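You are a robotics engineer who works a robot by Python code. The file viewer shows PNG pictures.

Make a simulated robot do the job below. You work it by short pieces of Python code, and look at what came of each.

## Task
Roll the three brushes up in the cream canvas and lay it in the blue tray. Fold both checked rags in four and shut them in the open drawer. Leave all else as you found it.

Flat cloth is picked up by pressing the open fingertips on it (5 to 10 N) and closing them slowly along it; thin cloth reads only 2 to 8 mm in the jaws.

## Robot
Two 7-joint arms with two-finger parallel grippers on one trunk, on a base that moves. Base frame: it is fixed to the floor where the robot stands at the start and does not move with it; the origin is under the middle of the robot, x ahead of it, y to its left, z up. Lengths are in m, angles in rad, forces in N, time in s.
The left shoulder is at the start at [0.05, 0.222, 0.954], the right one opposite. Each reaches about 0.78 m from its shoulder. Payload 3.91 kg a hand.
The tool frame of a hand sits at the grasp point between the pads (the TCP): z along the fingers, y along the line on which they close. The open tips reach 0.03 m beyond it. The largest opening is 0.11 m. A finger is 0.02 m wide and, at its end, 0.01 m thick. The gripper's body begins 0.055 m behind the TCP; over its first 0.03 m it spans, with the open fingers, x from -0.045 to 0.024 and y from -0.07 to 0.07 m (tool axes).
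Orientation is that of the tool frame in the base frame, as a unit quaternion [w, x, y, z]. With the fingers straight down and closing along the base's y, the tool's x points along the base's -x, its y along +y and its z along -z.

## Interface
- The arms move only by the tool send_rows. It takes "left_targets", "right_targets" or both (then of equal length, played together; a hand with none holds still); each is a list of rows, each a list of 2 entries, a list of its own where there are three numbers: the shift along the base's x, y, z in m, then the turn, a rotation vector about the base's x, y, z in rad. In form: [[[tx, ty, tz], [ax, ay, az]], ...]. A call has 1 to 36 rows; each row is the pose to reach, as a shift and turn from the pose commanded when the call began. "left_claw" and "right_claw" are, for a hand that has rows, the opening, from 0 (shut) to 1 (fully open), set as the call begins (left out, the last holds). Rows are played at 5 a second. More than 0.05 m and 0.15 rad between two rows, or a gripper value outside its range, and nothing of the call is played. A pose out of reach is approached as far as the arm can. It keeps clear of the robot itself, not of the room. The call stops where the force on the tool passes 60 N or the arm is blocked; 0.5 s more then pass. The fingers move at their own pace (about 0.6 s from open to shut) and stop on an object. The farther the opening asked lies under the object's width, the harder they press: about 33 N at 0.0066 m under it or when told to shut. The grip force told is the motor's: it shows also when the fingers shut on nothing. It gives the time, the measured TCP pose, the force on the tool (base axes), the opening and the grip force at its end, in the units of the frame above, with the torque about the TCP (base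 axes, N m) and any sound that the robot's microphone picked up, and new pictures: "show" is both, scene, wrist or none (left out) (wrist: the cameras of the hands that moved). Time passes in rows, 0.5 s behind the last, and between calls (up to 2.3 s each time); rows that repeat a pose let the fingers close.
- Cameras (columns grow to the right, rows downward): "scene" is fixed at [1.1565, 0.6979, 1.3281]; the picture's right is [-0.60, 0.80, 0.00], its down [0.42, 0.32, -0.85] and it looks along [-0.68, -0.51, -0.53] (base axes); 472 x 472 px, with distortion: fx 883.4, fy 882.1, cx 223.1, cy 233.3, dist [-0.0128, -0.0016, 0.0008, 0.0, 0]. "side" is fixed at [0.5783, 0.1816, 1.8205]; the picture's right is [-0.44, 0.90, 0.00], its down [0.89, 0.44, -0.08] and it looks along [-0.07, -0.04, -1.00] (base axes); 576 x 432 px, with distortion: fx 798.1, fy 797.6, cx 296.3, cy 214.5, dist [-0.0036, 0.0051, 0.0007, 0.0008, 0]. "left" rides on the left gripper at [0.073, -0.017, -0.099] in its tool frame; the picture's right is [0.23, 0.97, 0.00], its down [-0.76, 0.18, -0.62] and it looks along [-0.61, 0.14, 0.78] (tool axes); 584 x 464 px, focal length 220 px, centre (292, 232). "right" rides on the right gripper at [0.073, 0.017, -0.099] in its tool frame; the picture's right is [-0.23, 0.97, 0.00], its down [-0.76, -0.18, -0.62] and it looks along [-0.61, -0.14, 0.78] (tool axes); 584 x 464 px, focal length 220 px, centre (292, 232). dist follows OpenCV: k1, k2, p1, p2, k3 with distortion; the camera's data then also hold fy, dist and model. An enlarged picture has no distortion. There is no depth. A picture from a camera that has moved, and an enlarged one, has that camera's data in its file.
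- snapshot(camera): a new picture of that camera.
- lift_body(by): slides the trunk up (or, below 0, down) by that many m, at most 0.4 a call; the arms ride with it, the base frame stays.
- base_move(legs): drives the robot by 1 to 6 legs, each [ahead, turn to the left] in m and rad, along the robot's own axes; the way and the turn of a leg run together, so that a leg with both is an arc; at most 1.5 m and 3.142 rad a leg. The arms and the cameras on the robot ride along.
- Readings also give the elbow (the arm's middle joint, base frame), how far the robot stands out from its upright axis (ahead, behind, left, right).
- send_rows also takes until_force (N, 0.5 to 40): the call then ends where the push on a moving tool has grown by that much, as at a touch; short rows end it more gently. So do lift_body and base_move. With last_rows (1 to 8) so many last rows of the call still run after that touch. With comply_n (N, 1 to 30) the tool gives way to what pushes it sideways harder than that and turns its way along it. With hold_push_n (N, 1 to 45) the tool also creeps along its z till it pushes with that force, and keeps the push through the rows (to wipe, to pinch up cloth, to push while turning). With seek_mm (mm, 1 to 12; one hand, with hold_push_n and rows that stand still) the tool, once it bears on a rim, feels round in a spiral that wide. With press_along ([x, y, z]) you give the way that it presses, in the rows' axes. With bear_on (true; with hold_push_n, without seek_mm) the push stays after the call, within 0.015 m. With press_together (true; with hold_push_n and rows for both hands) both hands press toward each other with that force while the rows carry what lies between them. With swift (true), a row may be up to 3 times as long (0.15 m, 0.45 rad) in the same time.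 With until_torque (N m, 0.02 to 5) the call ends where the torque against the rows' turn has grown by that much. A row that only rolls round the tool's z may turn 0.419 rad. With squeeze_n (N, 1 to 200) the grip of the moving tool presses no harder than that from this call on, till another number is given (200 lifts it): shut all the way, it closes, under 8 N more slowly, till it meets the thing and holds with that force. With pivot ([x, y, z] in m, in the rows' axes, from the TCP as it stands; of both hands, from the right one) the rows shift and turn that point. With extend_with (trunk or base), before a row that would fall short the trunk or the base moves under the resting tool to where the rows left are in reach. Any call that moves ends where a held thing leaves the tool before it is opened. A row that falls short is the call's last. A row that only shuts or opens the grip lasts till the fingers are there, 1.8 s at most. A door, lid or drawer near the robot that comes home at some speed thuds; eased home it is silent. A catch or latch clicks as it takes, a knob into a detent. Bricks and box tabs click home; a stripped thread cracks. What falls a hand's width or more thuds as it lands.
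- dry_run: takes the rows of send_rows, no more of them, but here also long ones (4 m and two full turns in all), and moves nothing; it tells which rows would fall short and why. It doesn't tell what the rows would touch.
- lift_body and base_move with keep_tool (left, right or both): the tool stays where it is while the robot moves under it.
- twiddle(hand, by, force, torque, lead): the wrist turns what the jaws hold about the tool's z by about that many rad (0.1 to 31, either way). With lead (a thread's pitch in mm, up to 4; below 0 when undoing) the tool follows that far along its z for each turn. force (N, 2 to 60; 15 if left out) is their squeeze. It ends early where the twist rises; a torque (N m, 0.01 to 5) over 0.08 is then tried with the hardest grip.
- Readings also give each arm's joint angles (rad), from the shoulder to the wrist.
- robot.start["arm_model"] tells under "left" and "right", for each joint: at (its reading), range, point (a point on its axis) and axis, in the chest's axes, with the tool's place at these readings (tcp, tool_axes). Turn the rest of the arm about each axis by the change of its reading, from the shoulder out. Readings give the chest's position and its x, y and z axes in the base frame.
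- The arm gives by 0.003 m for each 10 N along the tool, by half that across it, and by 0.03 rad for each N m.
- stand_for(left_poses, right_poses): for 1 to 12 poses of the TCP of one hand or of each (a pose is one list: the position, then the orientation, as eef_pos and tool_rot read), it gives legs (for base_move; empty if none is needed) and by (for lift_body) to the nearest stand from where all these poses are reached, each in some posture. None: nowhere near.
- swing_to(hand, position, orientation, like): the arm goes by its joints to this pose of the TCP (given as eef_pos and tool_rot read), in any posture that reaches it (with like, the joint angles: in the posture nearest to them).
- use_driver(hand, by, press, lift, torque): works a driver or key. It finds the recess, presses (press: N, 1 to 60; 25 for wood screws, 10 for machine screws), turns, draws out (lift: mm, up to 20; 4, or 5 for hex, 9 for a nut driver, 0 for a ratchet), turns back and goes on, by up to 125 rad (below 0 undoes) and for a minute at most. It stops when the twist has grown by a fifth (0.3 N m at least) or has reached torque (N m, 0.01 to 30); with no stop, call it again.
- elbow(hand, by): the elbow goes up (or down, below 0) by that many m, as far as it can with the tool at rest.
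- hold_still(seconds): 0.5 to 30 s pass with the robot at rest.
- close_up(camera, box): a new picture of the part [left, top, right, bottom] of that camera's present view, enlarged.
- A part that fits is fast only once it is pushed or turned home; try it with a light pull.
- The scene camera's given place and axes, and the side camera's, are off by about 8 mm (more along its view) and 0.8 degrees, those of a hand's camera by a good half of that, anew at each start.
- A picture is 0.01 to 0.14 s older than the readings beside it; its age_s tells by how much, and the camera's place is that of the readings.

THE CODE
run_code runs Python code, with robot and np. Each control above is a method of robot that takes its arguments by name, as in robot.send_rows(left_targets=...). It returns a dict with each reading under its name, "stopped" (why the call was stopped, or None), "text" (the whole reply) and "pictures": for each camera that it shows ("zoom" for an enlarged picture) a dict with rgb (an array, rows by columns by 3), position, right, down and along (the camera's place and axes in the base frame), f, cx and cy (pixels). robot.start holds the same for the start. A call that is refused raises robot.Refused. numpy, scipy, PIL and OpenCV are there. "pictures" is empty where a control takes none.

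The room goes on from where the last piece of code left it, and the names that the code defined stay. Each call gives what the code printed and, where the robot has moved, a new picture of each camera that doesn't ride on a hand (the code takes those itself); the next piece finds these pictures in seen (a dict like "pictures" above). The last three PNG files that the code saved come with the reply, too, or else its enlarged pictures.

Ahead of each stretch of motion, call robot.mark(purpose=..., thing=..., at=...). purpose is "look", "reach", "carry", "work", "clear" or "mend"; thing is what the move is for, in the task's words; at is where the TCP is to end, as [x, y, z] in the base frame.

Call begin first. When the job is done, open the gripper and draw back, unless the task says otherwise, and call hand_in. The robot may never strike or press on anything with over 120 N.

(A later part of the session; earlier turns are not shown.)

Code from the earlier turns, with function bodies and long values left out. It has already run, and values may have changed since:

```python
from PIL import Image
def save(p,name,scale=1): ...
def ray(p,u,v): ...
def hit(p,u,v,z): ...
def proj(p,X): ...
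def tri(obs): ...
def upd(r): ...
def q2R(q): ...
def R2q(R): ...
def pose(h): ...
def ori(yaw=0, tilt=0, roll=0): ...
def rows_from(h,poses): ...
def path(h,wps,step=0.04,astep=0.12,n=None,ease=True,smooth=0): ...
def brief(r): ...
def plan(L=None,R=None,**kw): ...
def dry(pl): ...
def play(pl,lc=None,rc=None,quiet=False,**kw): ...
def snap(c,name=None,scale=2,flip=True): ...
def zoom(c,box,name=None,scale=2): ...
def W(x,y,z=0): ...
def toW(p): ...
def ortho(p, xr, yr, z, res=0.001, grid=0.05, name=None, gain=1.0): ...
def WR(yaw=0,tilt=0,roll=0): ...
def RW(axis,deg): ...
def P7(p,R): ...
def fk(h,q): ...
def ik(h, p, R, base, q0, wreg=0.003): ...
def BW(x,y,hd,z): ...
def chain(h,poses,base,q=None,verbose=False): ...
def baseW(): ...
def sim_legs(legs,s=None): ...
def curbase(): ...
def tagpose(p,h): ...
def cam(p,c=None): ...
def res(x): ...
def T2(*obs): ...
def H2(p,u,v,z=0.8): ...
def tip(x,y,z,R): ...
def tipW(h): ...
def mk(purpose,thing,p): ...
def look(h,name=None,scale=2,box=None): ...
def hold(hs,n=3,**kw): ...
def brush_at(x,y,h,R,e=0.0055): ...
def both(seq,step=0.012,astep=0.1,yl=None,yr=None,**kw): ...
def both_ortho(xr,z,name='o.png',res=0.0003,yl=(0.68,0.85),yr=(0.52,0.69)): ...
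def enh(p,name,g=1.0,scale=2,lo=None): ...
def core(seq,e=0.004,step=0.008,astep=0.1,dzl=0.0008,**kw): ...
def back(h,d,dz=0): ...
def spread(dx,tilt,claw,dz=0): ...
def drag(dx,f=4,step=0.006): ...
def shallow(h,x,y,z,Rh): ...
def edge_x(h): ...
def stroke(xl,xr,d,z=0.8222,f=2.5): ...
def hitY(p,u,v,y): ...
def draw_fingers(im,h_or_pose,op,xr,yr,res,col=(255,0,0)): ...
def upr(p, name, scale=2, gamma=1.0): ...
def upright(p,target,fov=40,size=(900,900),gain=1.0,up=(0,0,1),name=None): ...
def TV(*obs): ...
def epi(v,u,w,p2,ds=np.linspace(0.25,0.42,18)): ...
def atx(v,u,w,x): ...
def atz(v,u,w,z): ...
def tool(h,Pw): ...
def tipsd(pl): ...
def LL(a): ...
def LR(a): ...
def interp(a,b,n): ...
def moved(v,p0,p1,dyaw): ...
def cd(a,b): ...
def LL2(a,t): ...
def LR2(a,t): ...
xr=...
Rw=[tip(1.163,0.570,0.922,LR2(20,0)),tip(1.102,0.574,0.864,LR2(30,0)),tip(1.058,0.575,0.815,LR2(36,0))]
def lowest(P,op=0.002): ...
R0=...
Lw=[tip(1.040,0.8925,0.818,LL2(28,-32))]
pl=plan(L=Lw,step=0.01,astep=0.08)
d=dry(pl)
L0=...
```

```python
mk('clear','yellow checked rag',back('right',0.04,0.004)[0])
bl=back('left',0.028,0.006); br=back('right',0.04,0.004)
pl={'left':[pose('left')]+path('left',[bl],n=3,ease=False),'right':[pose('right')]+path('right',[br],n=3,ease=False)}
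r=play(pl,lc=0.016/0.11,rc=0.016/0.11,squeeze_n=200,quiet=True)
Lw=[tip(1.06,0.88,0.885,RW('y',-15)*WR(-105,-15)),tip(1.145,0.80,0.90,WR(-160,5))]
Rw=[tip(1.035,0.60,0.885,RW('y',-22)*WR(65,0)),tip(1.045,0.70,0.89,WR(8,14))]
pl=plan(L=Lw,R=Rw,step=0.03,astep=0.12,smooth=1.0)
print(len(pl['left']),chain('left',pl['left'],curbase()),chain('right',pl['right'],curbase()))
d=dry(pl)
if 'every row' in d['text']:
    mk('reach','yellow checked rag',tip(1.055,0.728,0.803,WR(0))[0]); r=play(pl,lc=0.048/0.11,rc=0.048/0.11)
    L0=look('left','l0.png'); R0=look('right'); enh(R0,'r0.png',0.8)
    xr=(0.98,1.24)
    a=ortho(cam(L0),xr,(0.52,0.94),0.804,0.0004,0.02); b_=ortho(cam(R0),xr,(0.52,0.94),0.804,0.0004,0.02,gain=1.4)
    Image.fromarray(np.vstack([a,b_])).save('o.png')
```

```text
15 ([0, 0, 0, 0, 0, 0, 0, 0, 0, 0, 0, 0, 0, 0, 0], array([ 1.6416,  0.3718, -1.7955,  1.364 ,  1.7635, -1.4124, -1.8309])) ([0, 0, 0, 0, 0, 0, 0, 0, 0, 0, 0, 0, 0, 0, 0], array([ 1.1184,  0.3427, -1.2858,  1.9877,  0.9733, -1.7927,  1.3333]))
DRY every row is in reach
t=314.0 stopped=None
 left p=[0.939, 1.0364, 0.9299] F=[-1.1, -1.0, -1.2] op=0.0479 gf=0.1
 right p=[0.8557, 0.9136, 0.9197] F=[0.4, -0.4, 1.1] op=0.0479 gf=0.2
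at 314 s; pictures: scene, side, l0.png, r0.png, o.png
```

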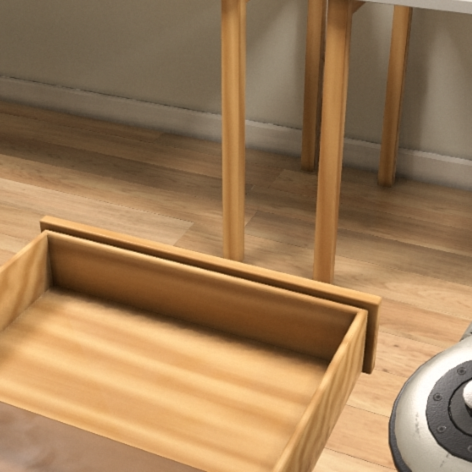

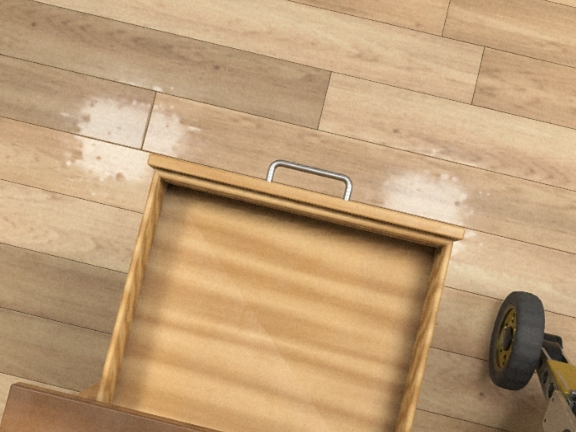

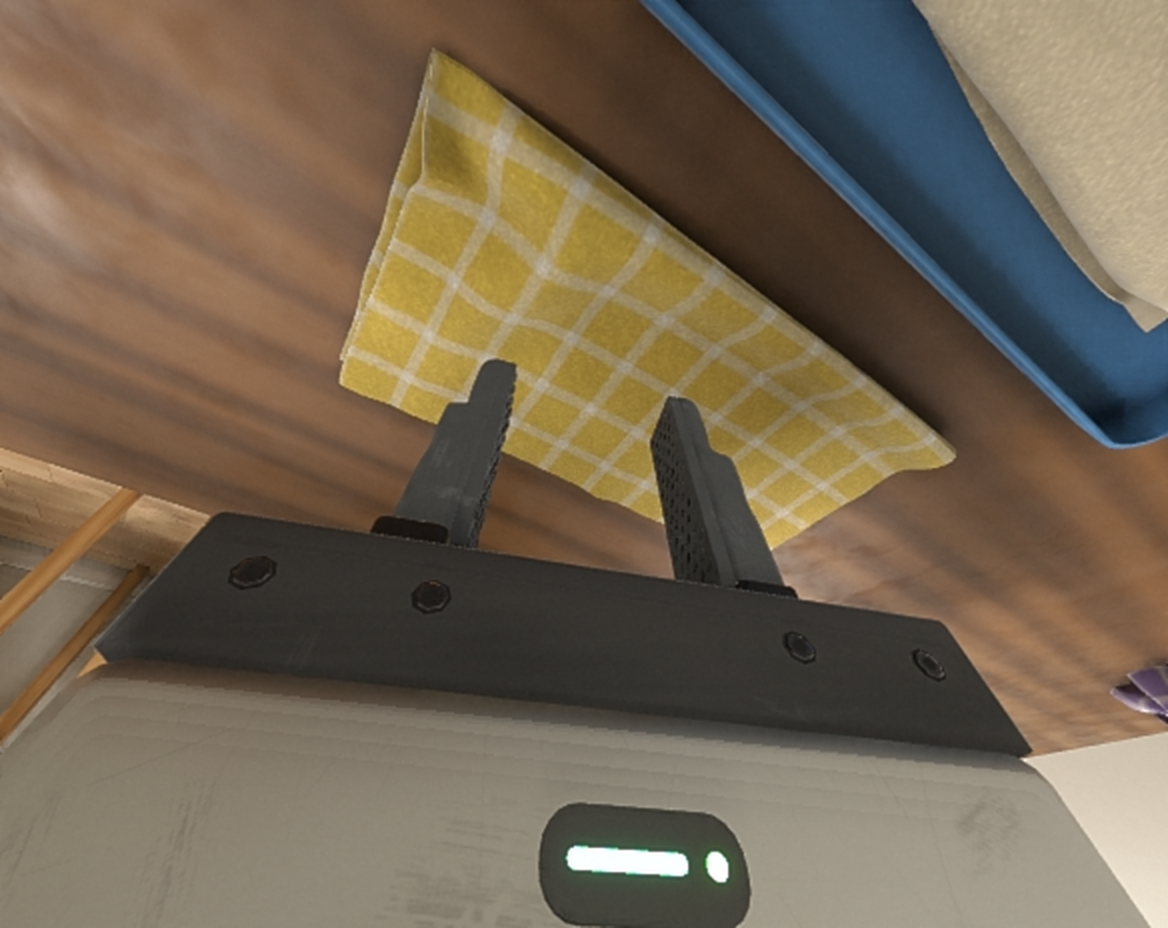

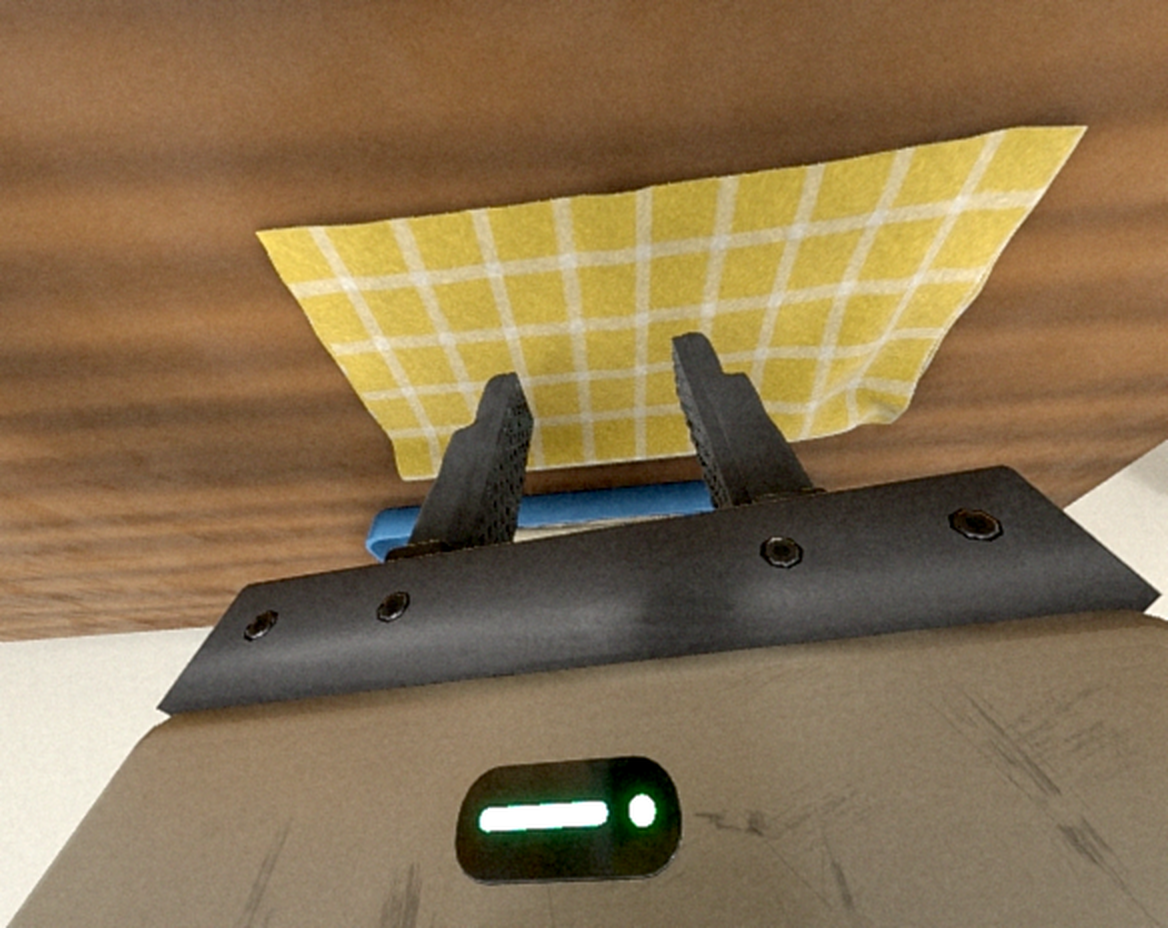

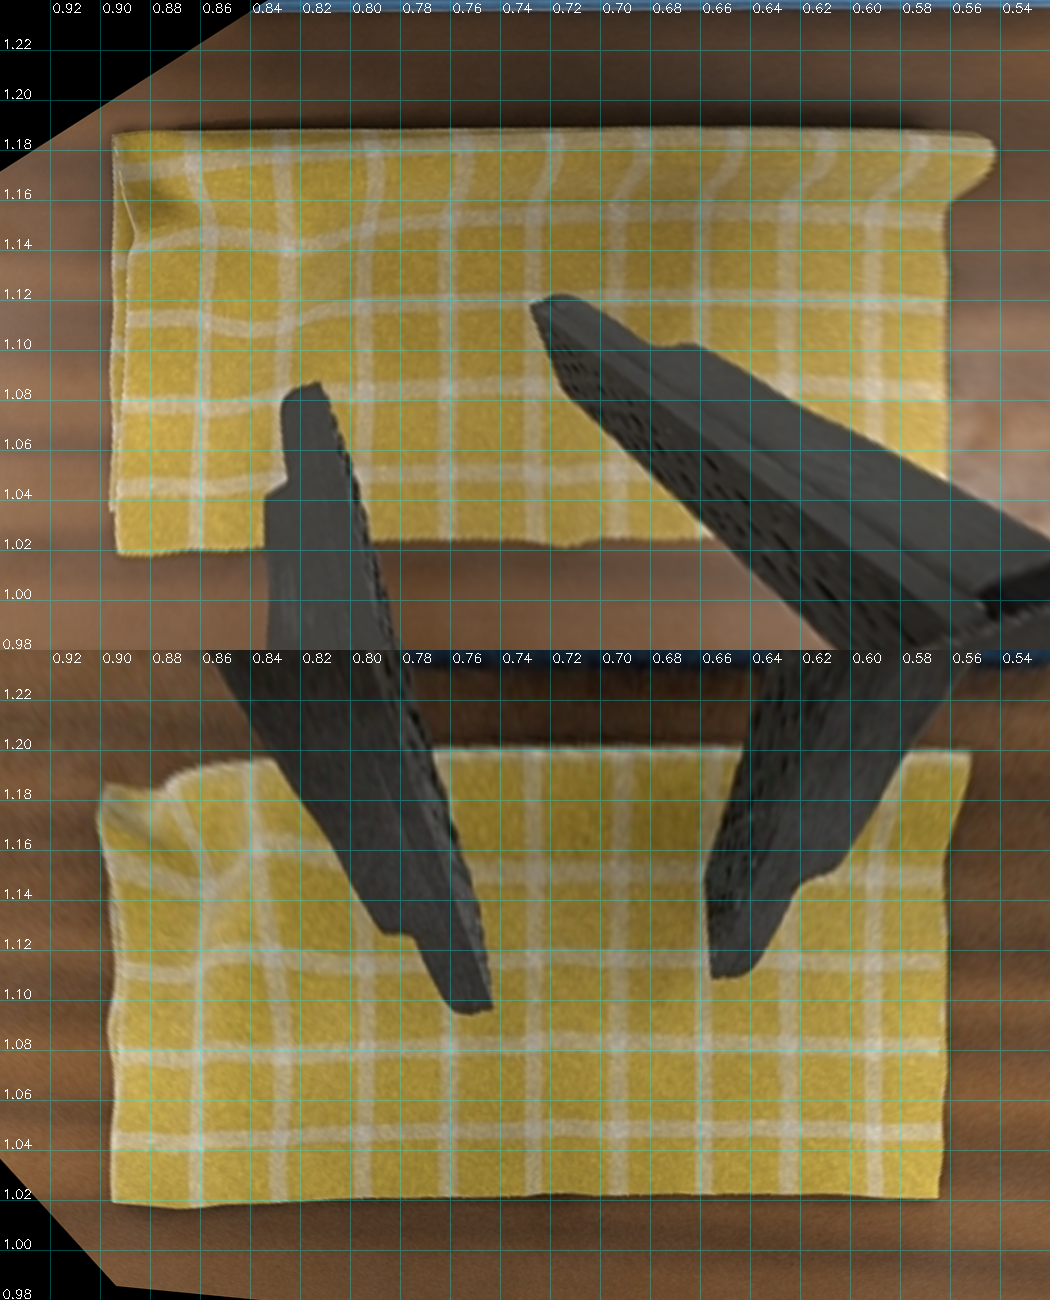

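```python
ym=0.7158
RLp=WR(-180,7); RRp=WR(0,7)
Lw=[tip(1.153,ym+0.02,0.865,WR(-175,7)),tip(1.153,ym,0.83,RLp),tip(1.153,ym,0.8055,RLp)]
Rw=[tip(1.048,ym-0.004,0.86,WR(2,9)),tip(1.049,ym,0.83,RRp),tip(1.049,ym,0.8045,RRp)]
pl=plan(L=Lw,R=Rw,step=0.02,astep=0.1,smooth=0.4)
print(len(pl['left']),chain('left',pl['left'],curbase()),chain('right',pl['right'],curbase()))
d=dry(pl)
```

```text
8 ([0, 0, 0, 0, 0, 0, 0, 0], array([ 1.444 ,  0.0059, -1.8603,  0.921 ,  1.7455, -1.3387, -2.2452])) ([0, 0, 0, 0, 0, 0, 0, 0], array([ 1.0046,  0.266 , -1.369 ,  1.7384,  0.9168, -1.6643,  1.3699]))
DRY every row is in reach
at 314 s; pictures: scene, side
```

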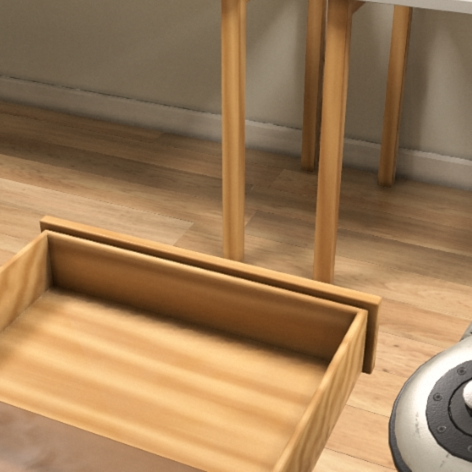

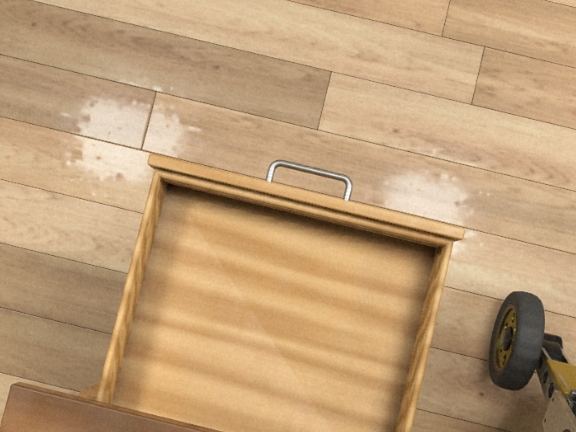

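```python
mk('reach','yellow checked rag',Rw[-1][0]); r=play(pl,lc=0.042/0.11,rc=0.042/0.11)
if r['stopped'] is None:
    r=hold(['left','right'],3,hold_push_n=8); print(tipW('left'),tipW('right'))
    r=hold(['left','right'],8,lc=0,rc=0,hold_push_n=8,squeeze_n=25); print(tipW('left'),tipW('right'))
L0=look('left','l0.png',box=[170,70,430,280]); R0=look('right',None,box=[170,70,430,280]); enh(R0,'r0.png',0.8)
```

```text
t=316.1 stopped=None
 left p=[0.9681, 0.9563, 0.8351] F=[-1.7, 0.2, -0.9] op=0.0419 gf=0.1
 right p=[0.8593, 0.9315, 0.8339] F=[0.1, -1.3, 1.6] op=0.0419 gf=0.1
t=316.8 stopped=None
 left p=[0.9681, 0.9562, 0.833] F=[-1.9, 2.2, 8.7] op=0.0418 gf=0.0
 right p=[0.8593, 0.9313, 0.8333] F=[0.3, -1.3, 6.5] op=0.0419 gf=0.1
[1.1536 0.716  0.8032] [1.0493 0.716  0.8035]
t=320.0 stopped=None
 left p=[0.9685, 0.9547, 0.833] F=[-1.1, -0.9, 9.2] op=0.0022 gf=32.2
 right p=[0.8594, 0.9311, 0.8332] F=[-0.2, -1.4, 7.0] op=0.0022 gf=31.1
[1.1536 0.7143 0.8032] [1.0495 0.7159 0.8035]
at 320 s; pictures: scene, side, l0.png, r0.png
```

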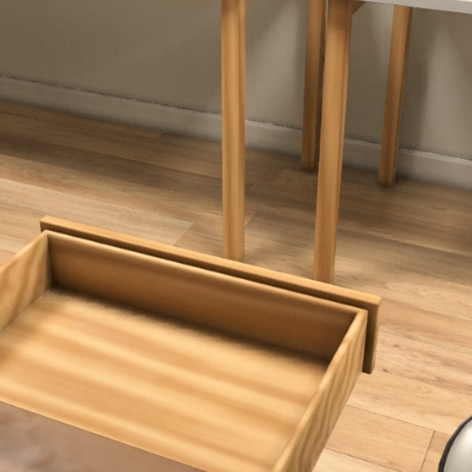

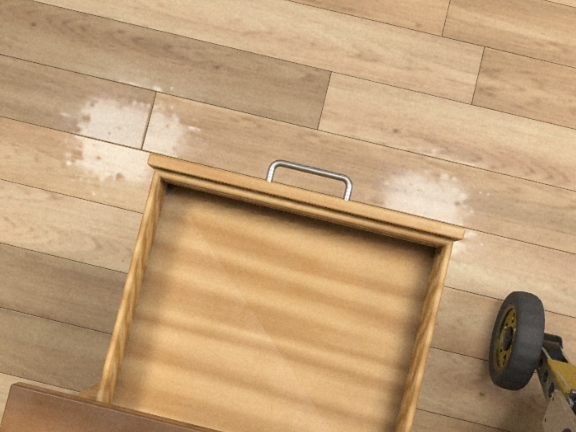

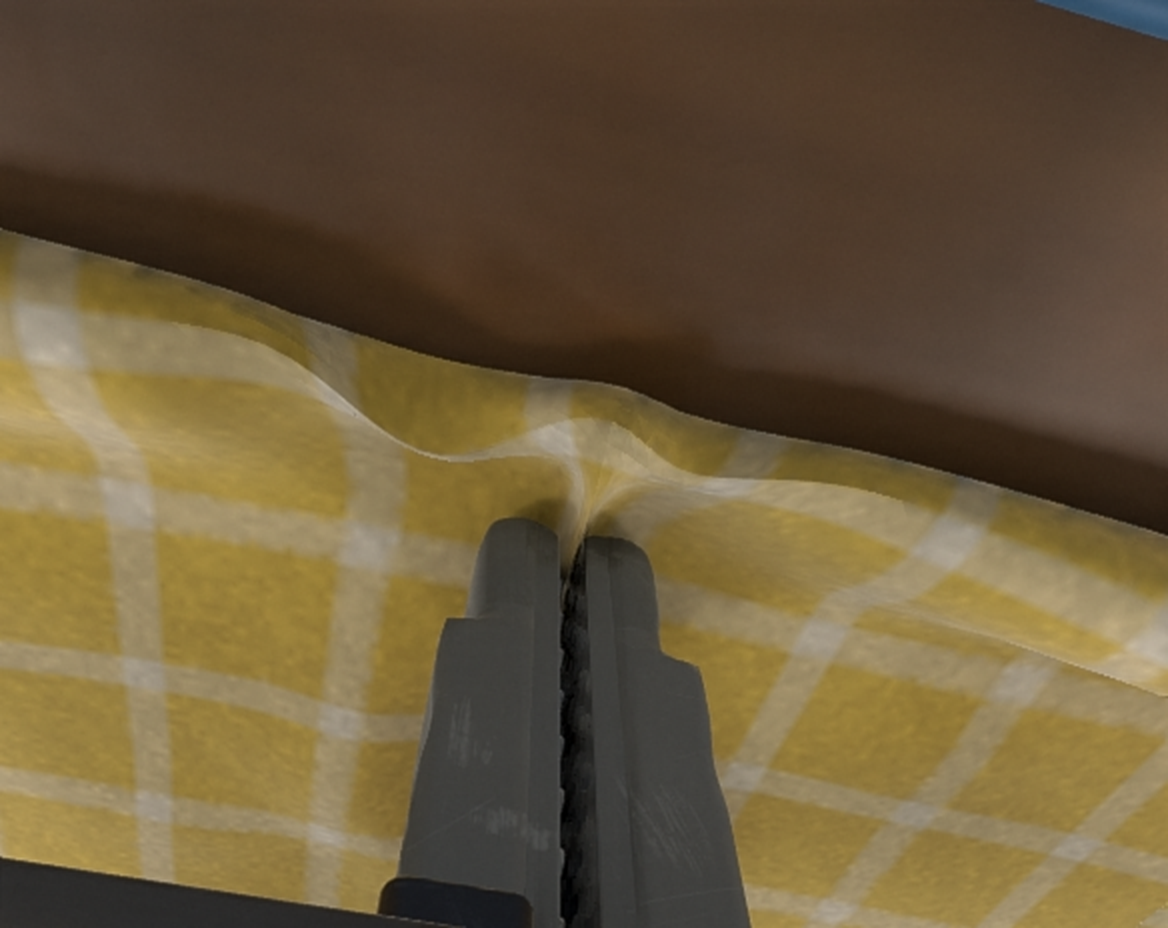

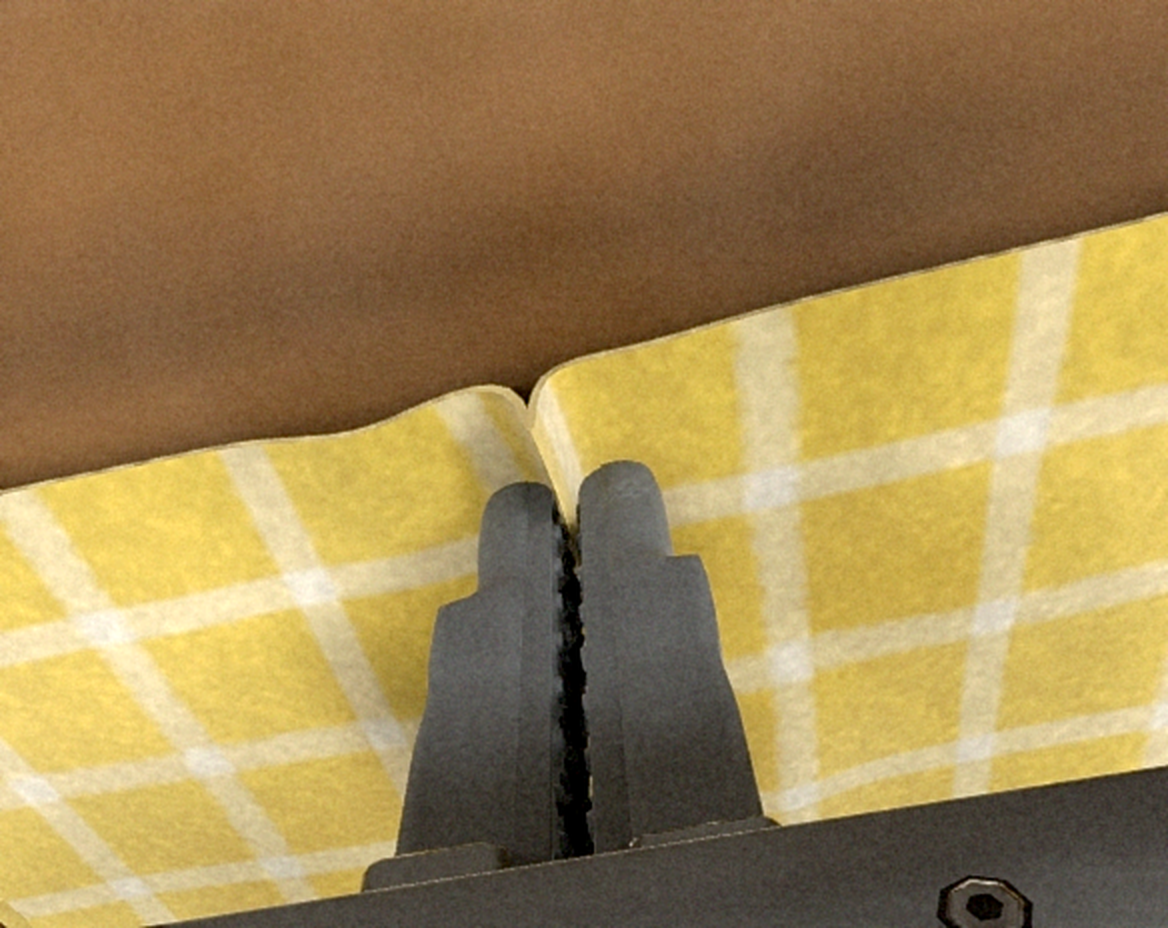

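```python
L0=look('left','l0.png'); R0=look('right'); enh(R0,'r0.png',0.8)
a=ortho(cam(L0),xr,(0.52,0.94),0.804,0.0004,0.02); b_=ortho(cam(R0),xr,(0.52,0.94),0.804,0.0004,0.02,gain=1.4)
Image.fromarray(np.vstack([a,b_])).save('o.png')
```

```text
at 320 s; pictures: l0.png, r0.png, o.png
```

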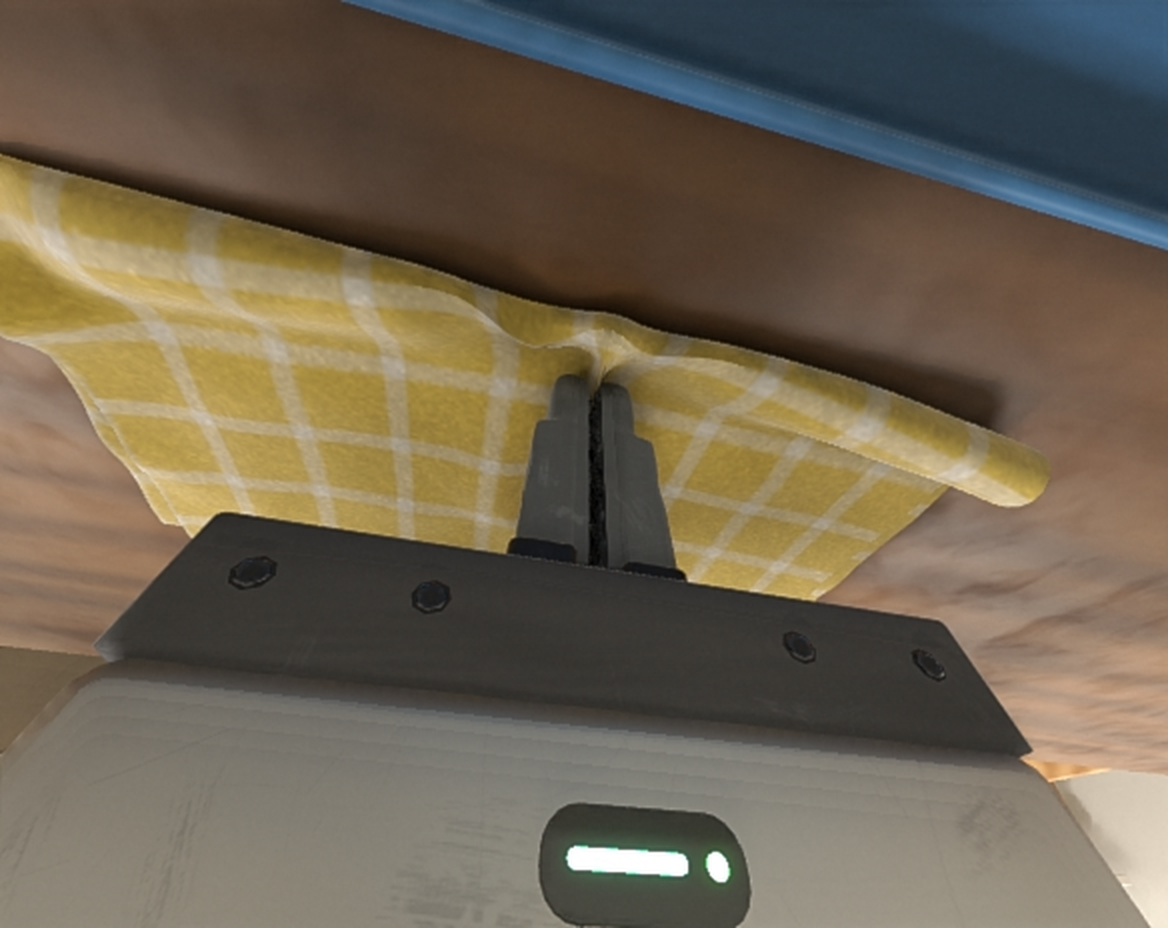

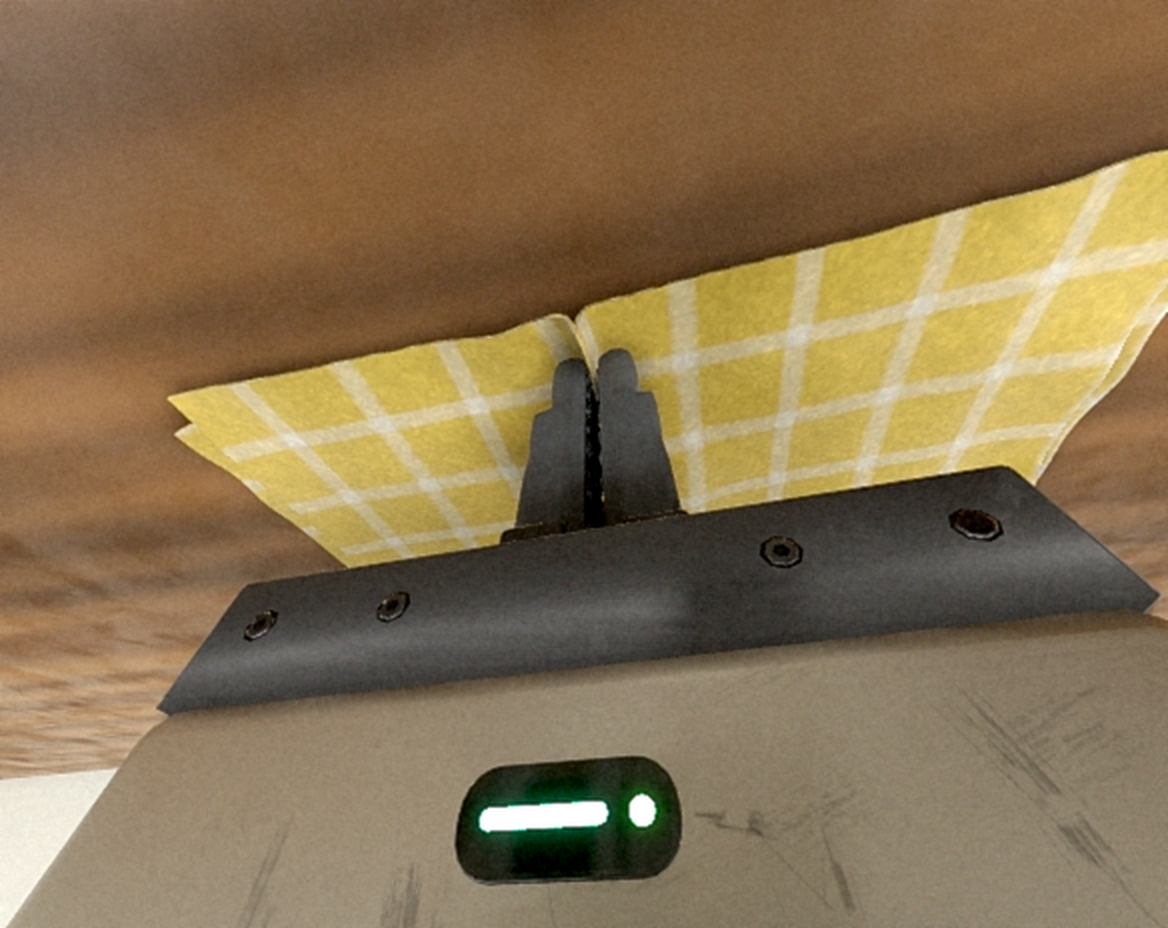

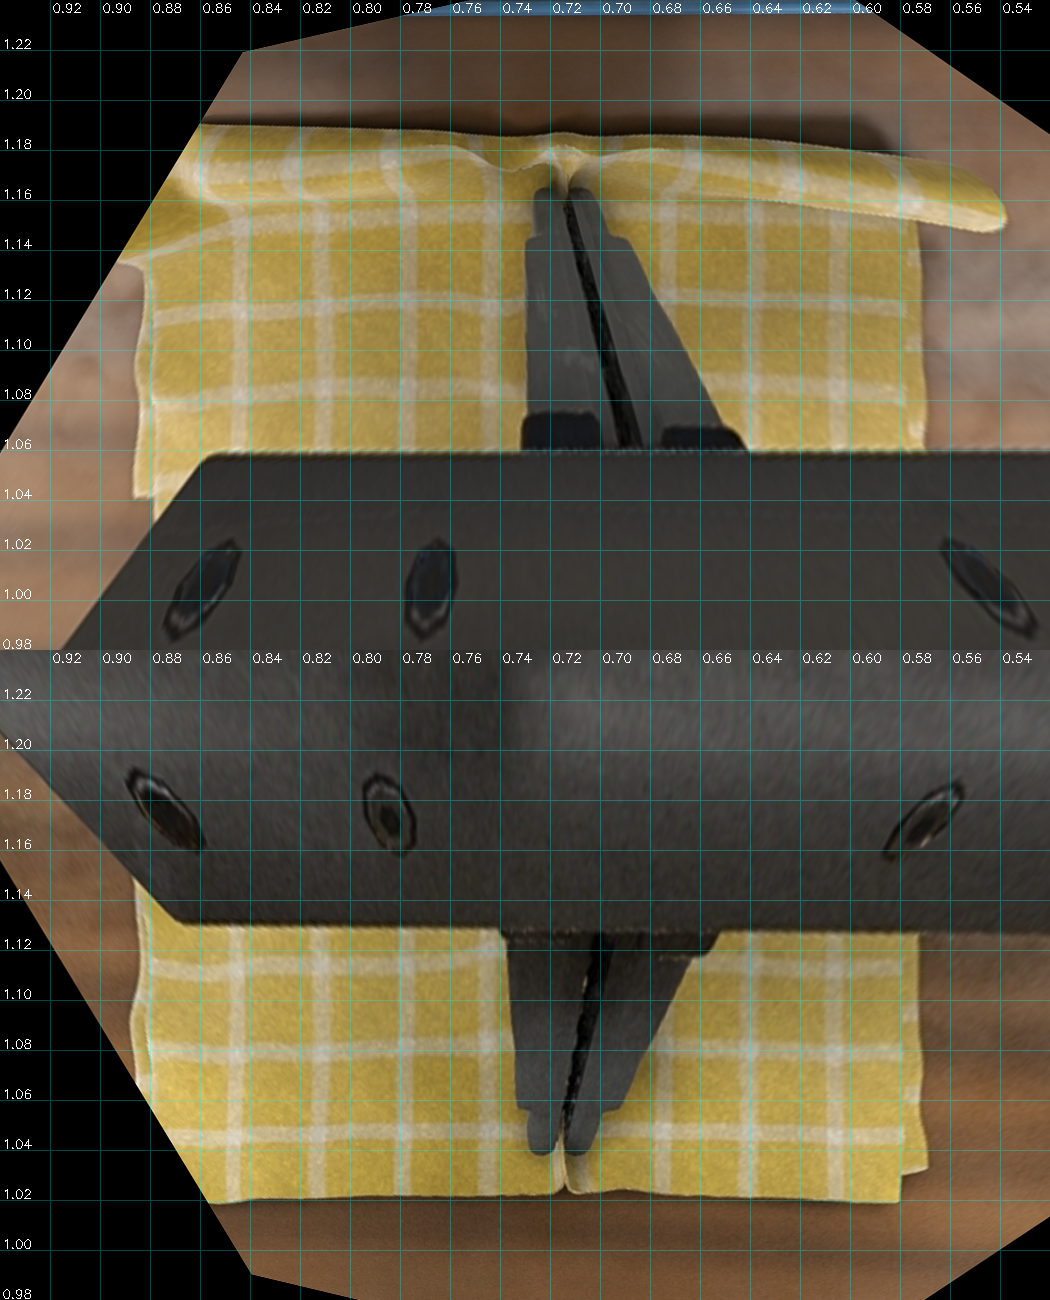

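```python
Lw=[tip(1.153,0.7155,0.835,RLp)]; Rw=[tip(1.049,0.7155,0.835,RRp)]
pl=plan(L=Lw,R=Rw,step=0.012)
mk('work','yellow checked rag',Rw[-1][0]); r=play(pl)
L0=look('left','l0.png'); R0=look('right'); enh(R0,'r0.png',0.8)
Rz=look('right',None,box=[230,90,370,200]); enh(Rz,'r1.png',0.7)
```

```text
t=321.2 stopped=None
 left p=[0.9667, 0.9568, 0.8589] F=[0.1, -0.5, -0.5] op=0.0022 gf=32.3
 right p=[0.8598, 0.9308, 0.8607] F=[0.0, -0.2, -0.1] op=0.0022 gf=30.7
at 321 s; pictures: scene, side, l0.png, r0.png, r1.png
```

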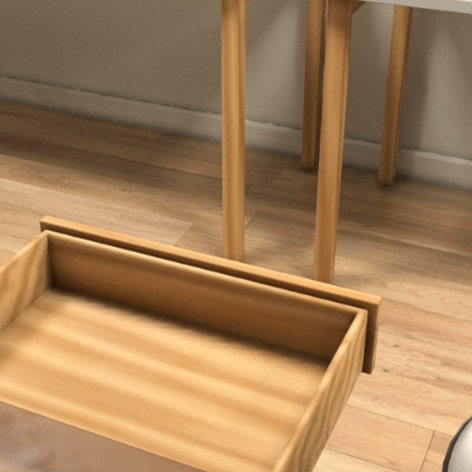

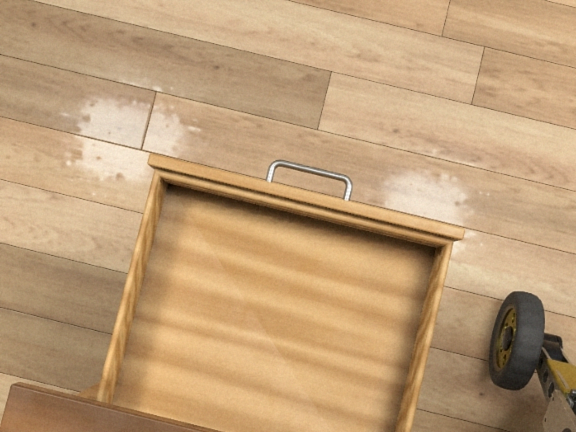

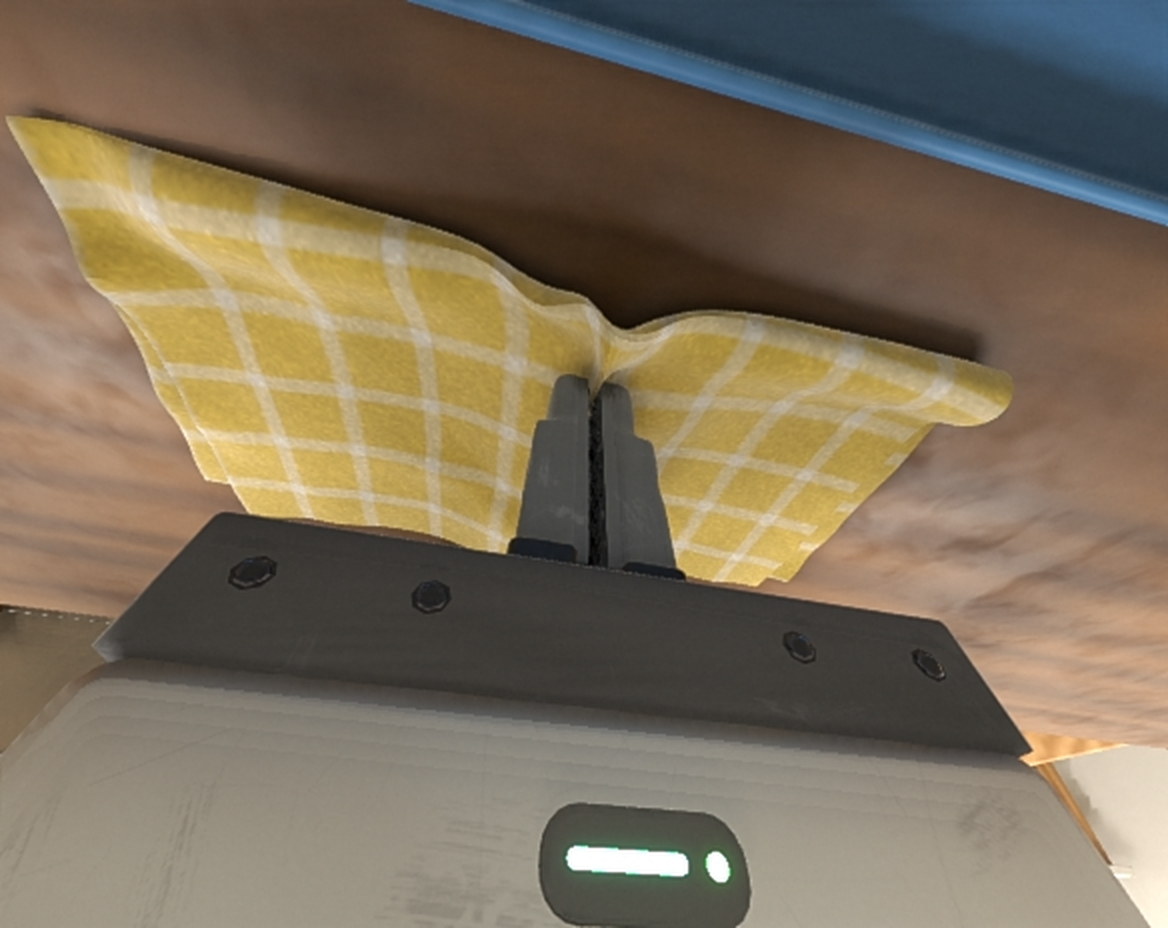

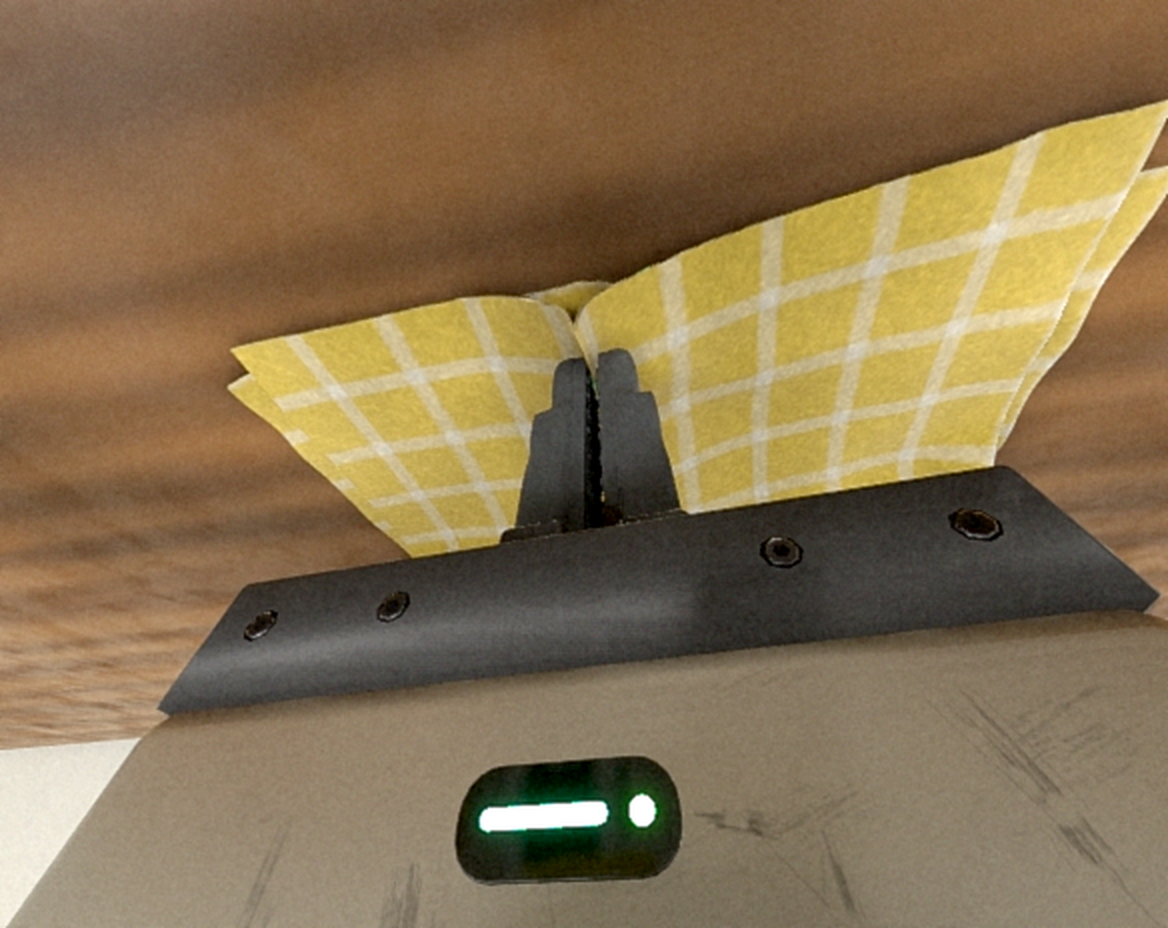

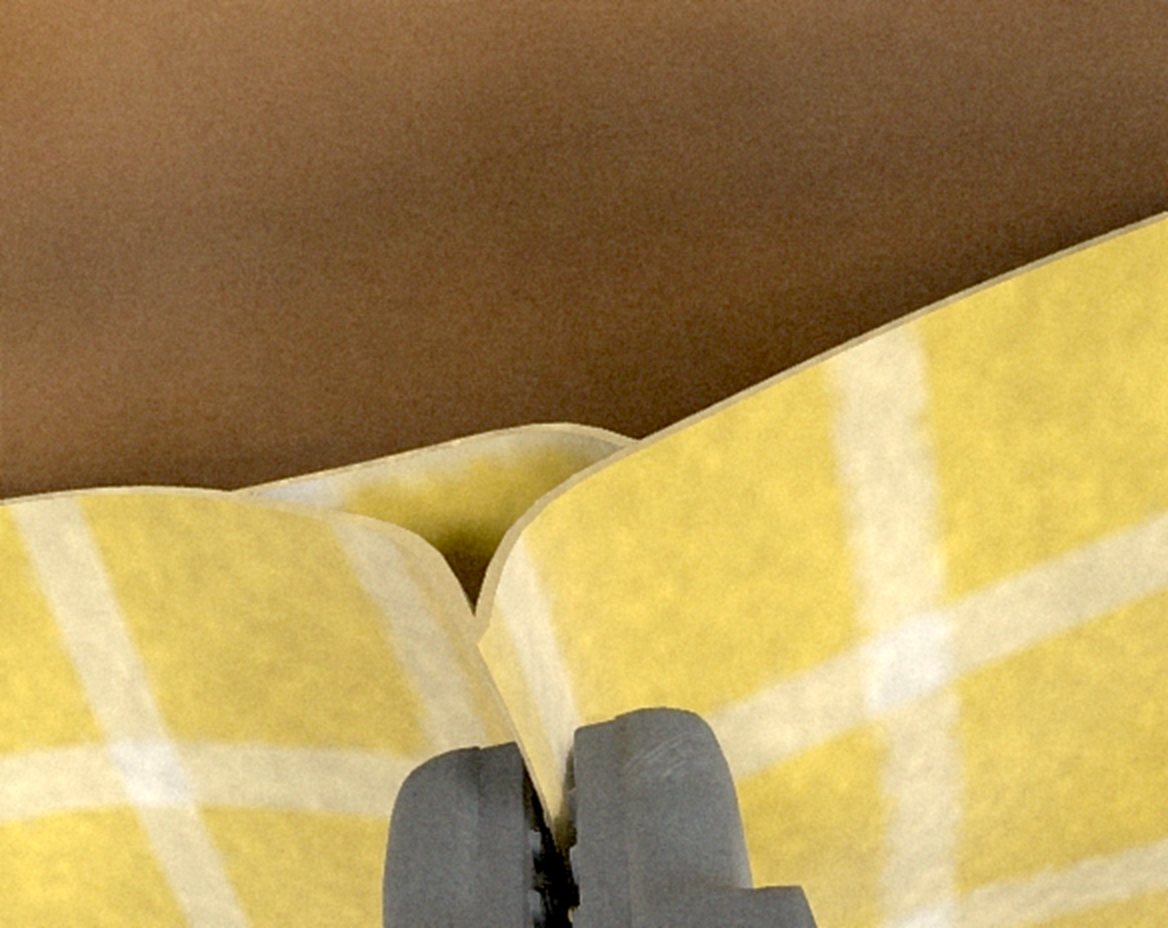

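```python
Lw=[tip(1.172,0.7155,0.826,RLp),tip(1.180,0.7155,0.8065,RLp)]; Rw=[tip(1.068,0.7155,0.826,RRp),tip(1.076,0.7155,0.8055,RRp)]
pl=plan(L=Lw,R=Rw,step=0.009,smooth=0.5)
print(chain('left',pl['left'],curbase()))
d=dry(pl)
if 'every row' in d['text']:
    mk('mend','yellow checked rag',Rw[-1][0]); r=play(pl)
    L0=look('left','l0.png'); R0=look('right'); enh(R0,'r0.png',0.8)
    xr=(0.98,1.24)
    a=ortho(cam(L0),xr,(0.52,0.94),0.804,0.0004,0.02); b_=ortho(cam(R0),xr,(0.52,0.94),0.804,0.0004,0.02,gain=1.4)
    Image.fromarray(np.vstack([a,b_])).save('o.png')
```

```text
([0, 0, 0, 0, 0, 0], array([ 1.3987, -0.0919, -1.81  ,  0.662 ,  1.7267, -1.388 , -2.3951]))
DRY every row is in reach
t=322.8 stopped=None
 left p=[0.9934, 0.9615, 0.8369] F=[-2.0, -0.3, -1.1] op=0.0022 gf=31.8
 right p=[0.8859, 0.9368, 0.835] F=[0.1, -0.3, 1.6] op=0.0022 gf=31.2
at 323 s; pictures: scene, side, l0.png, r0.png, o.png
```

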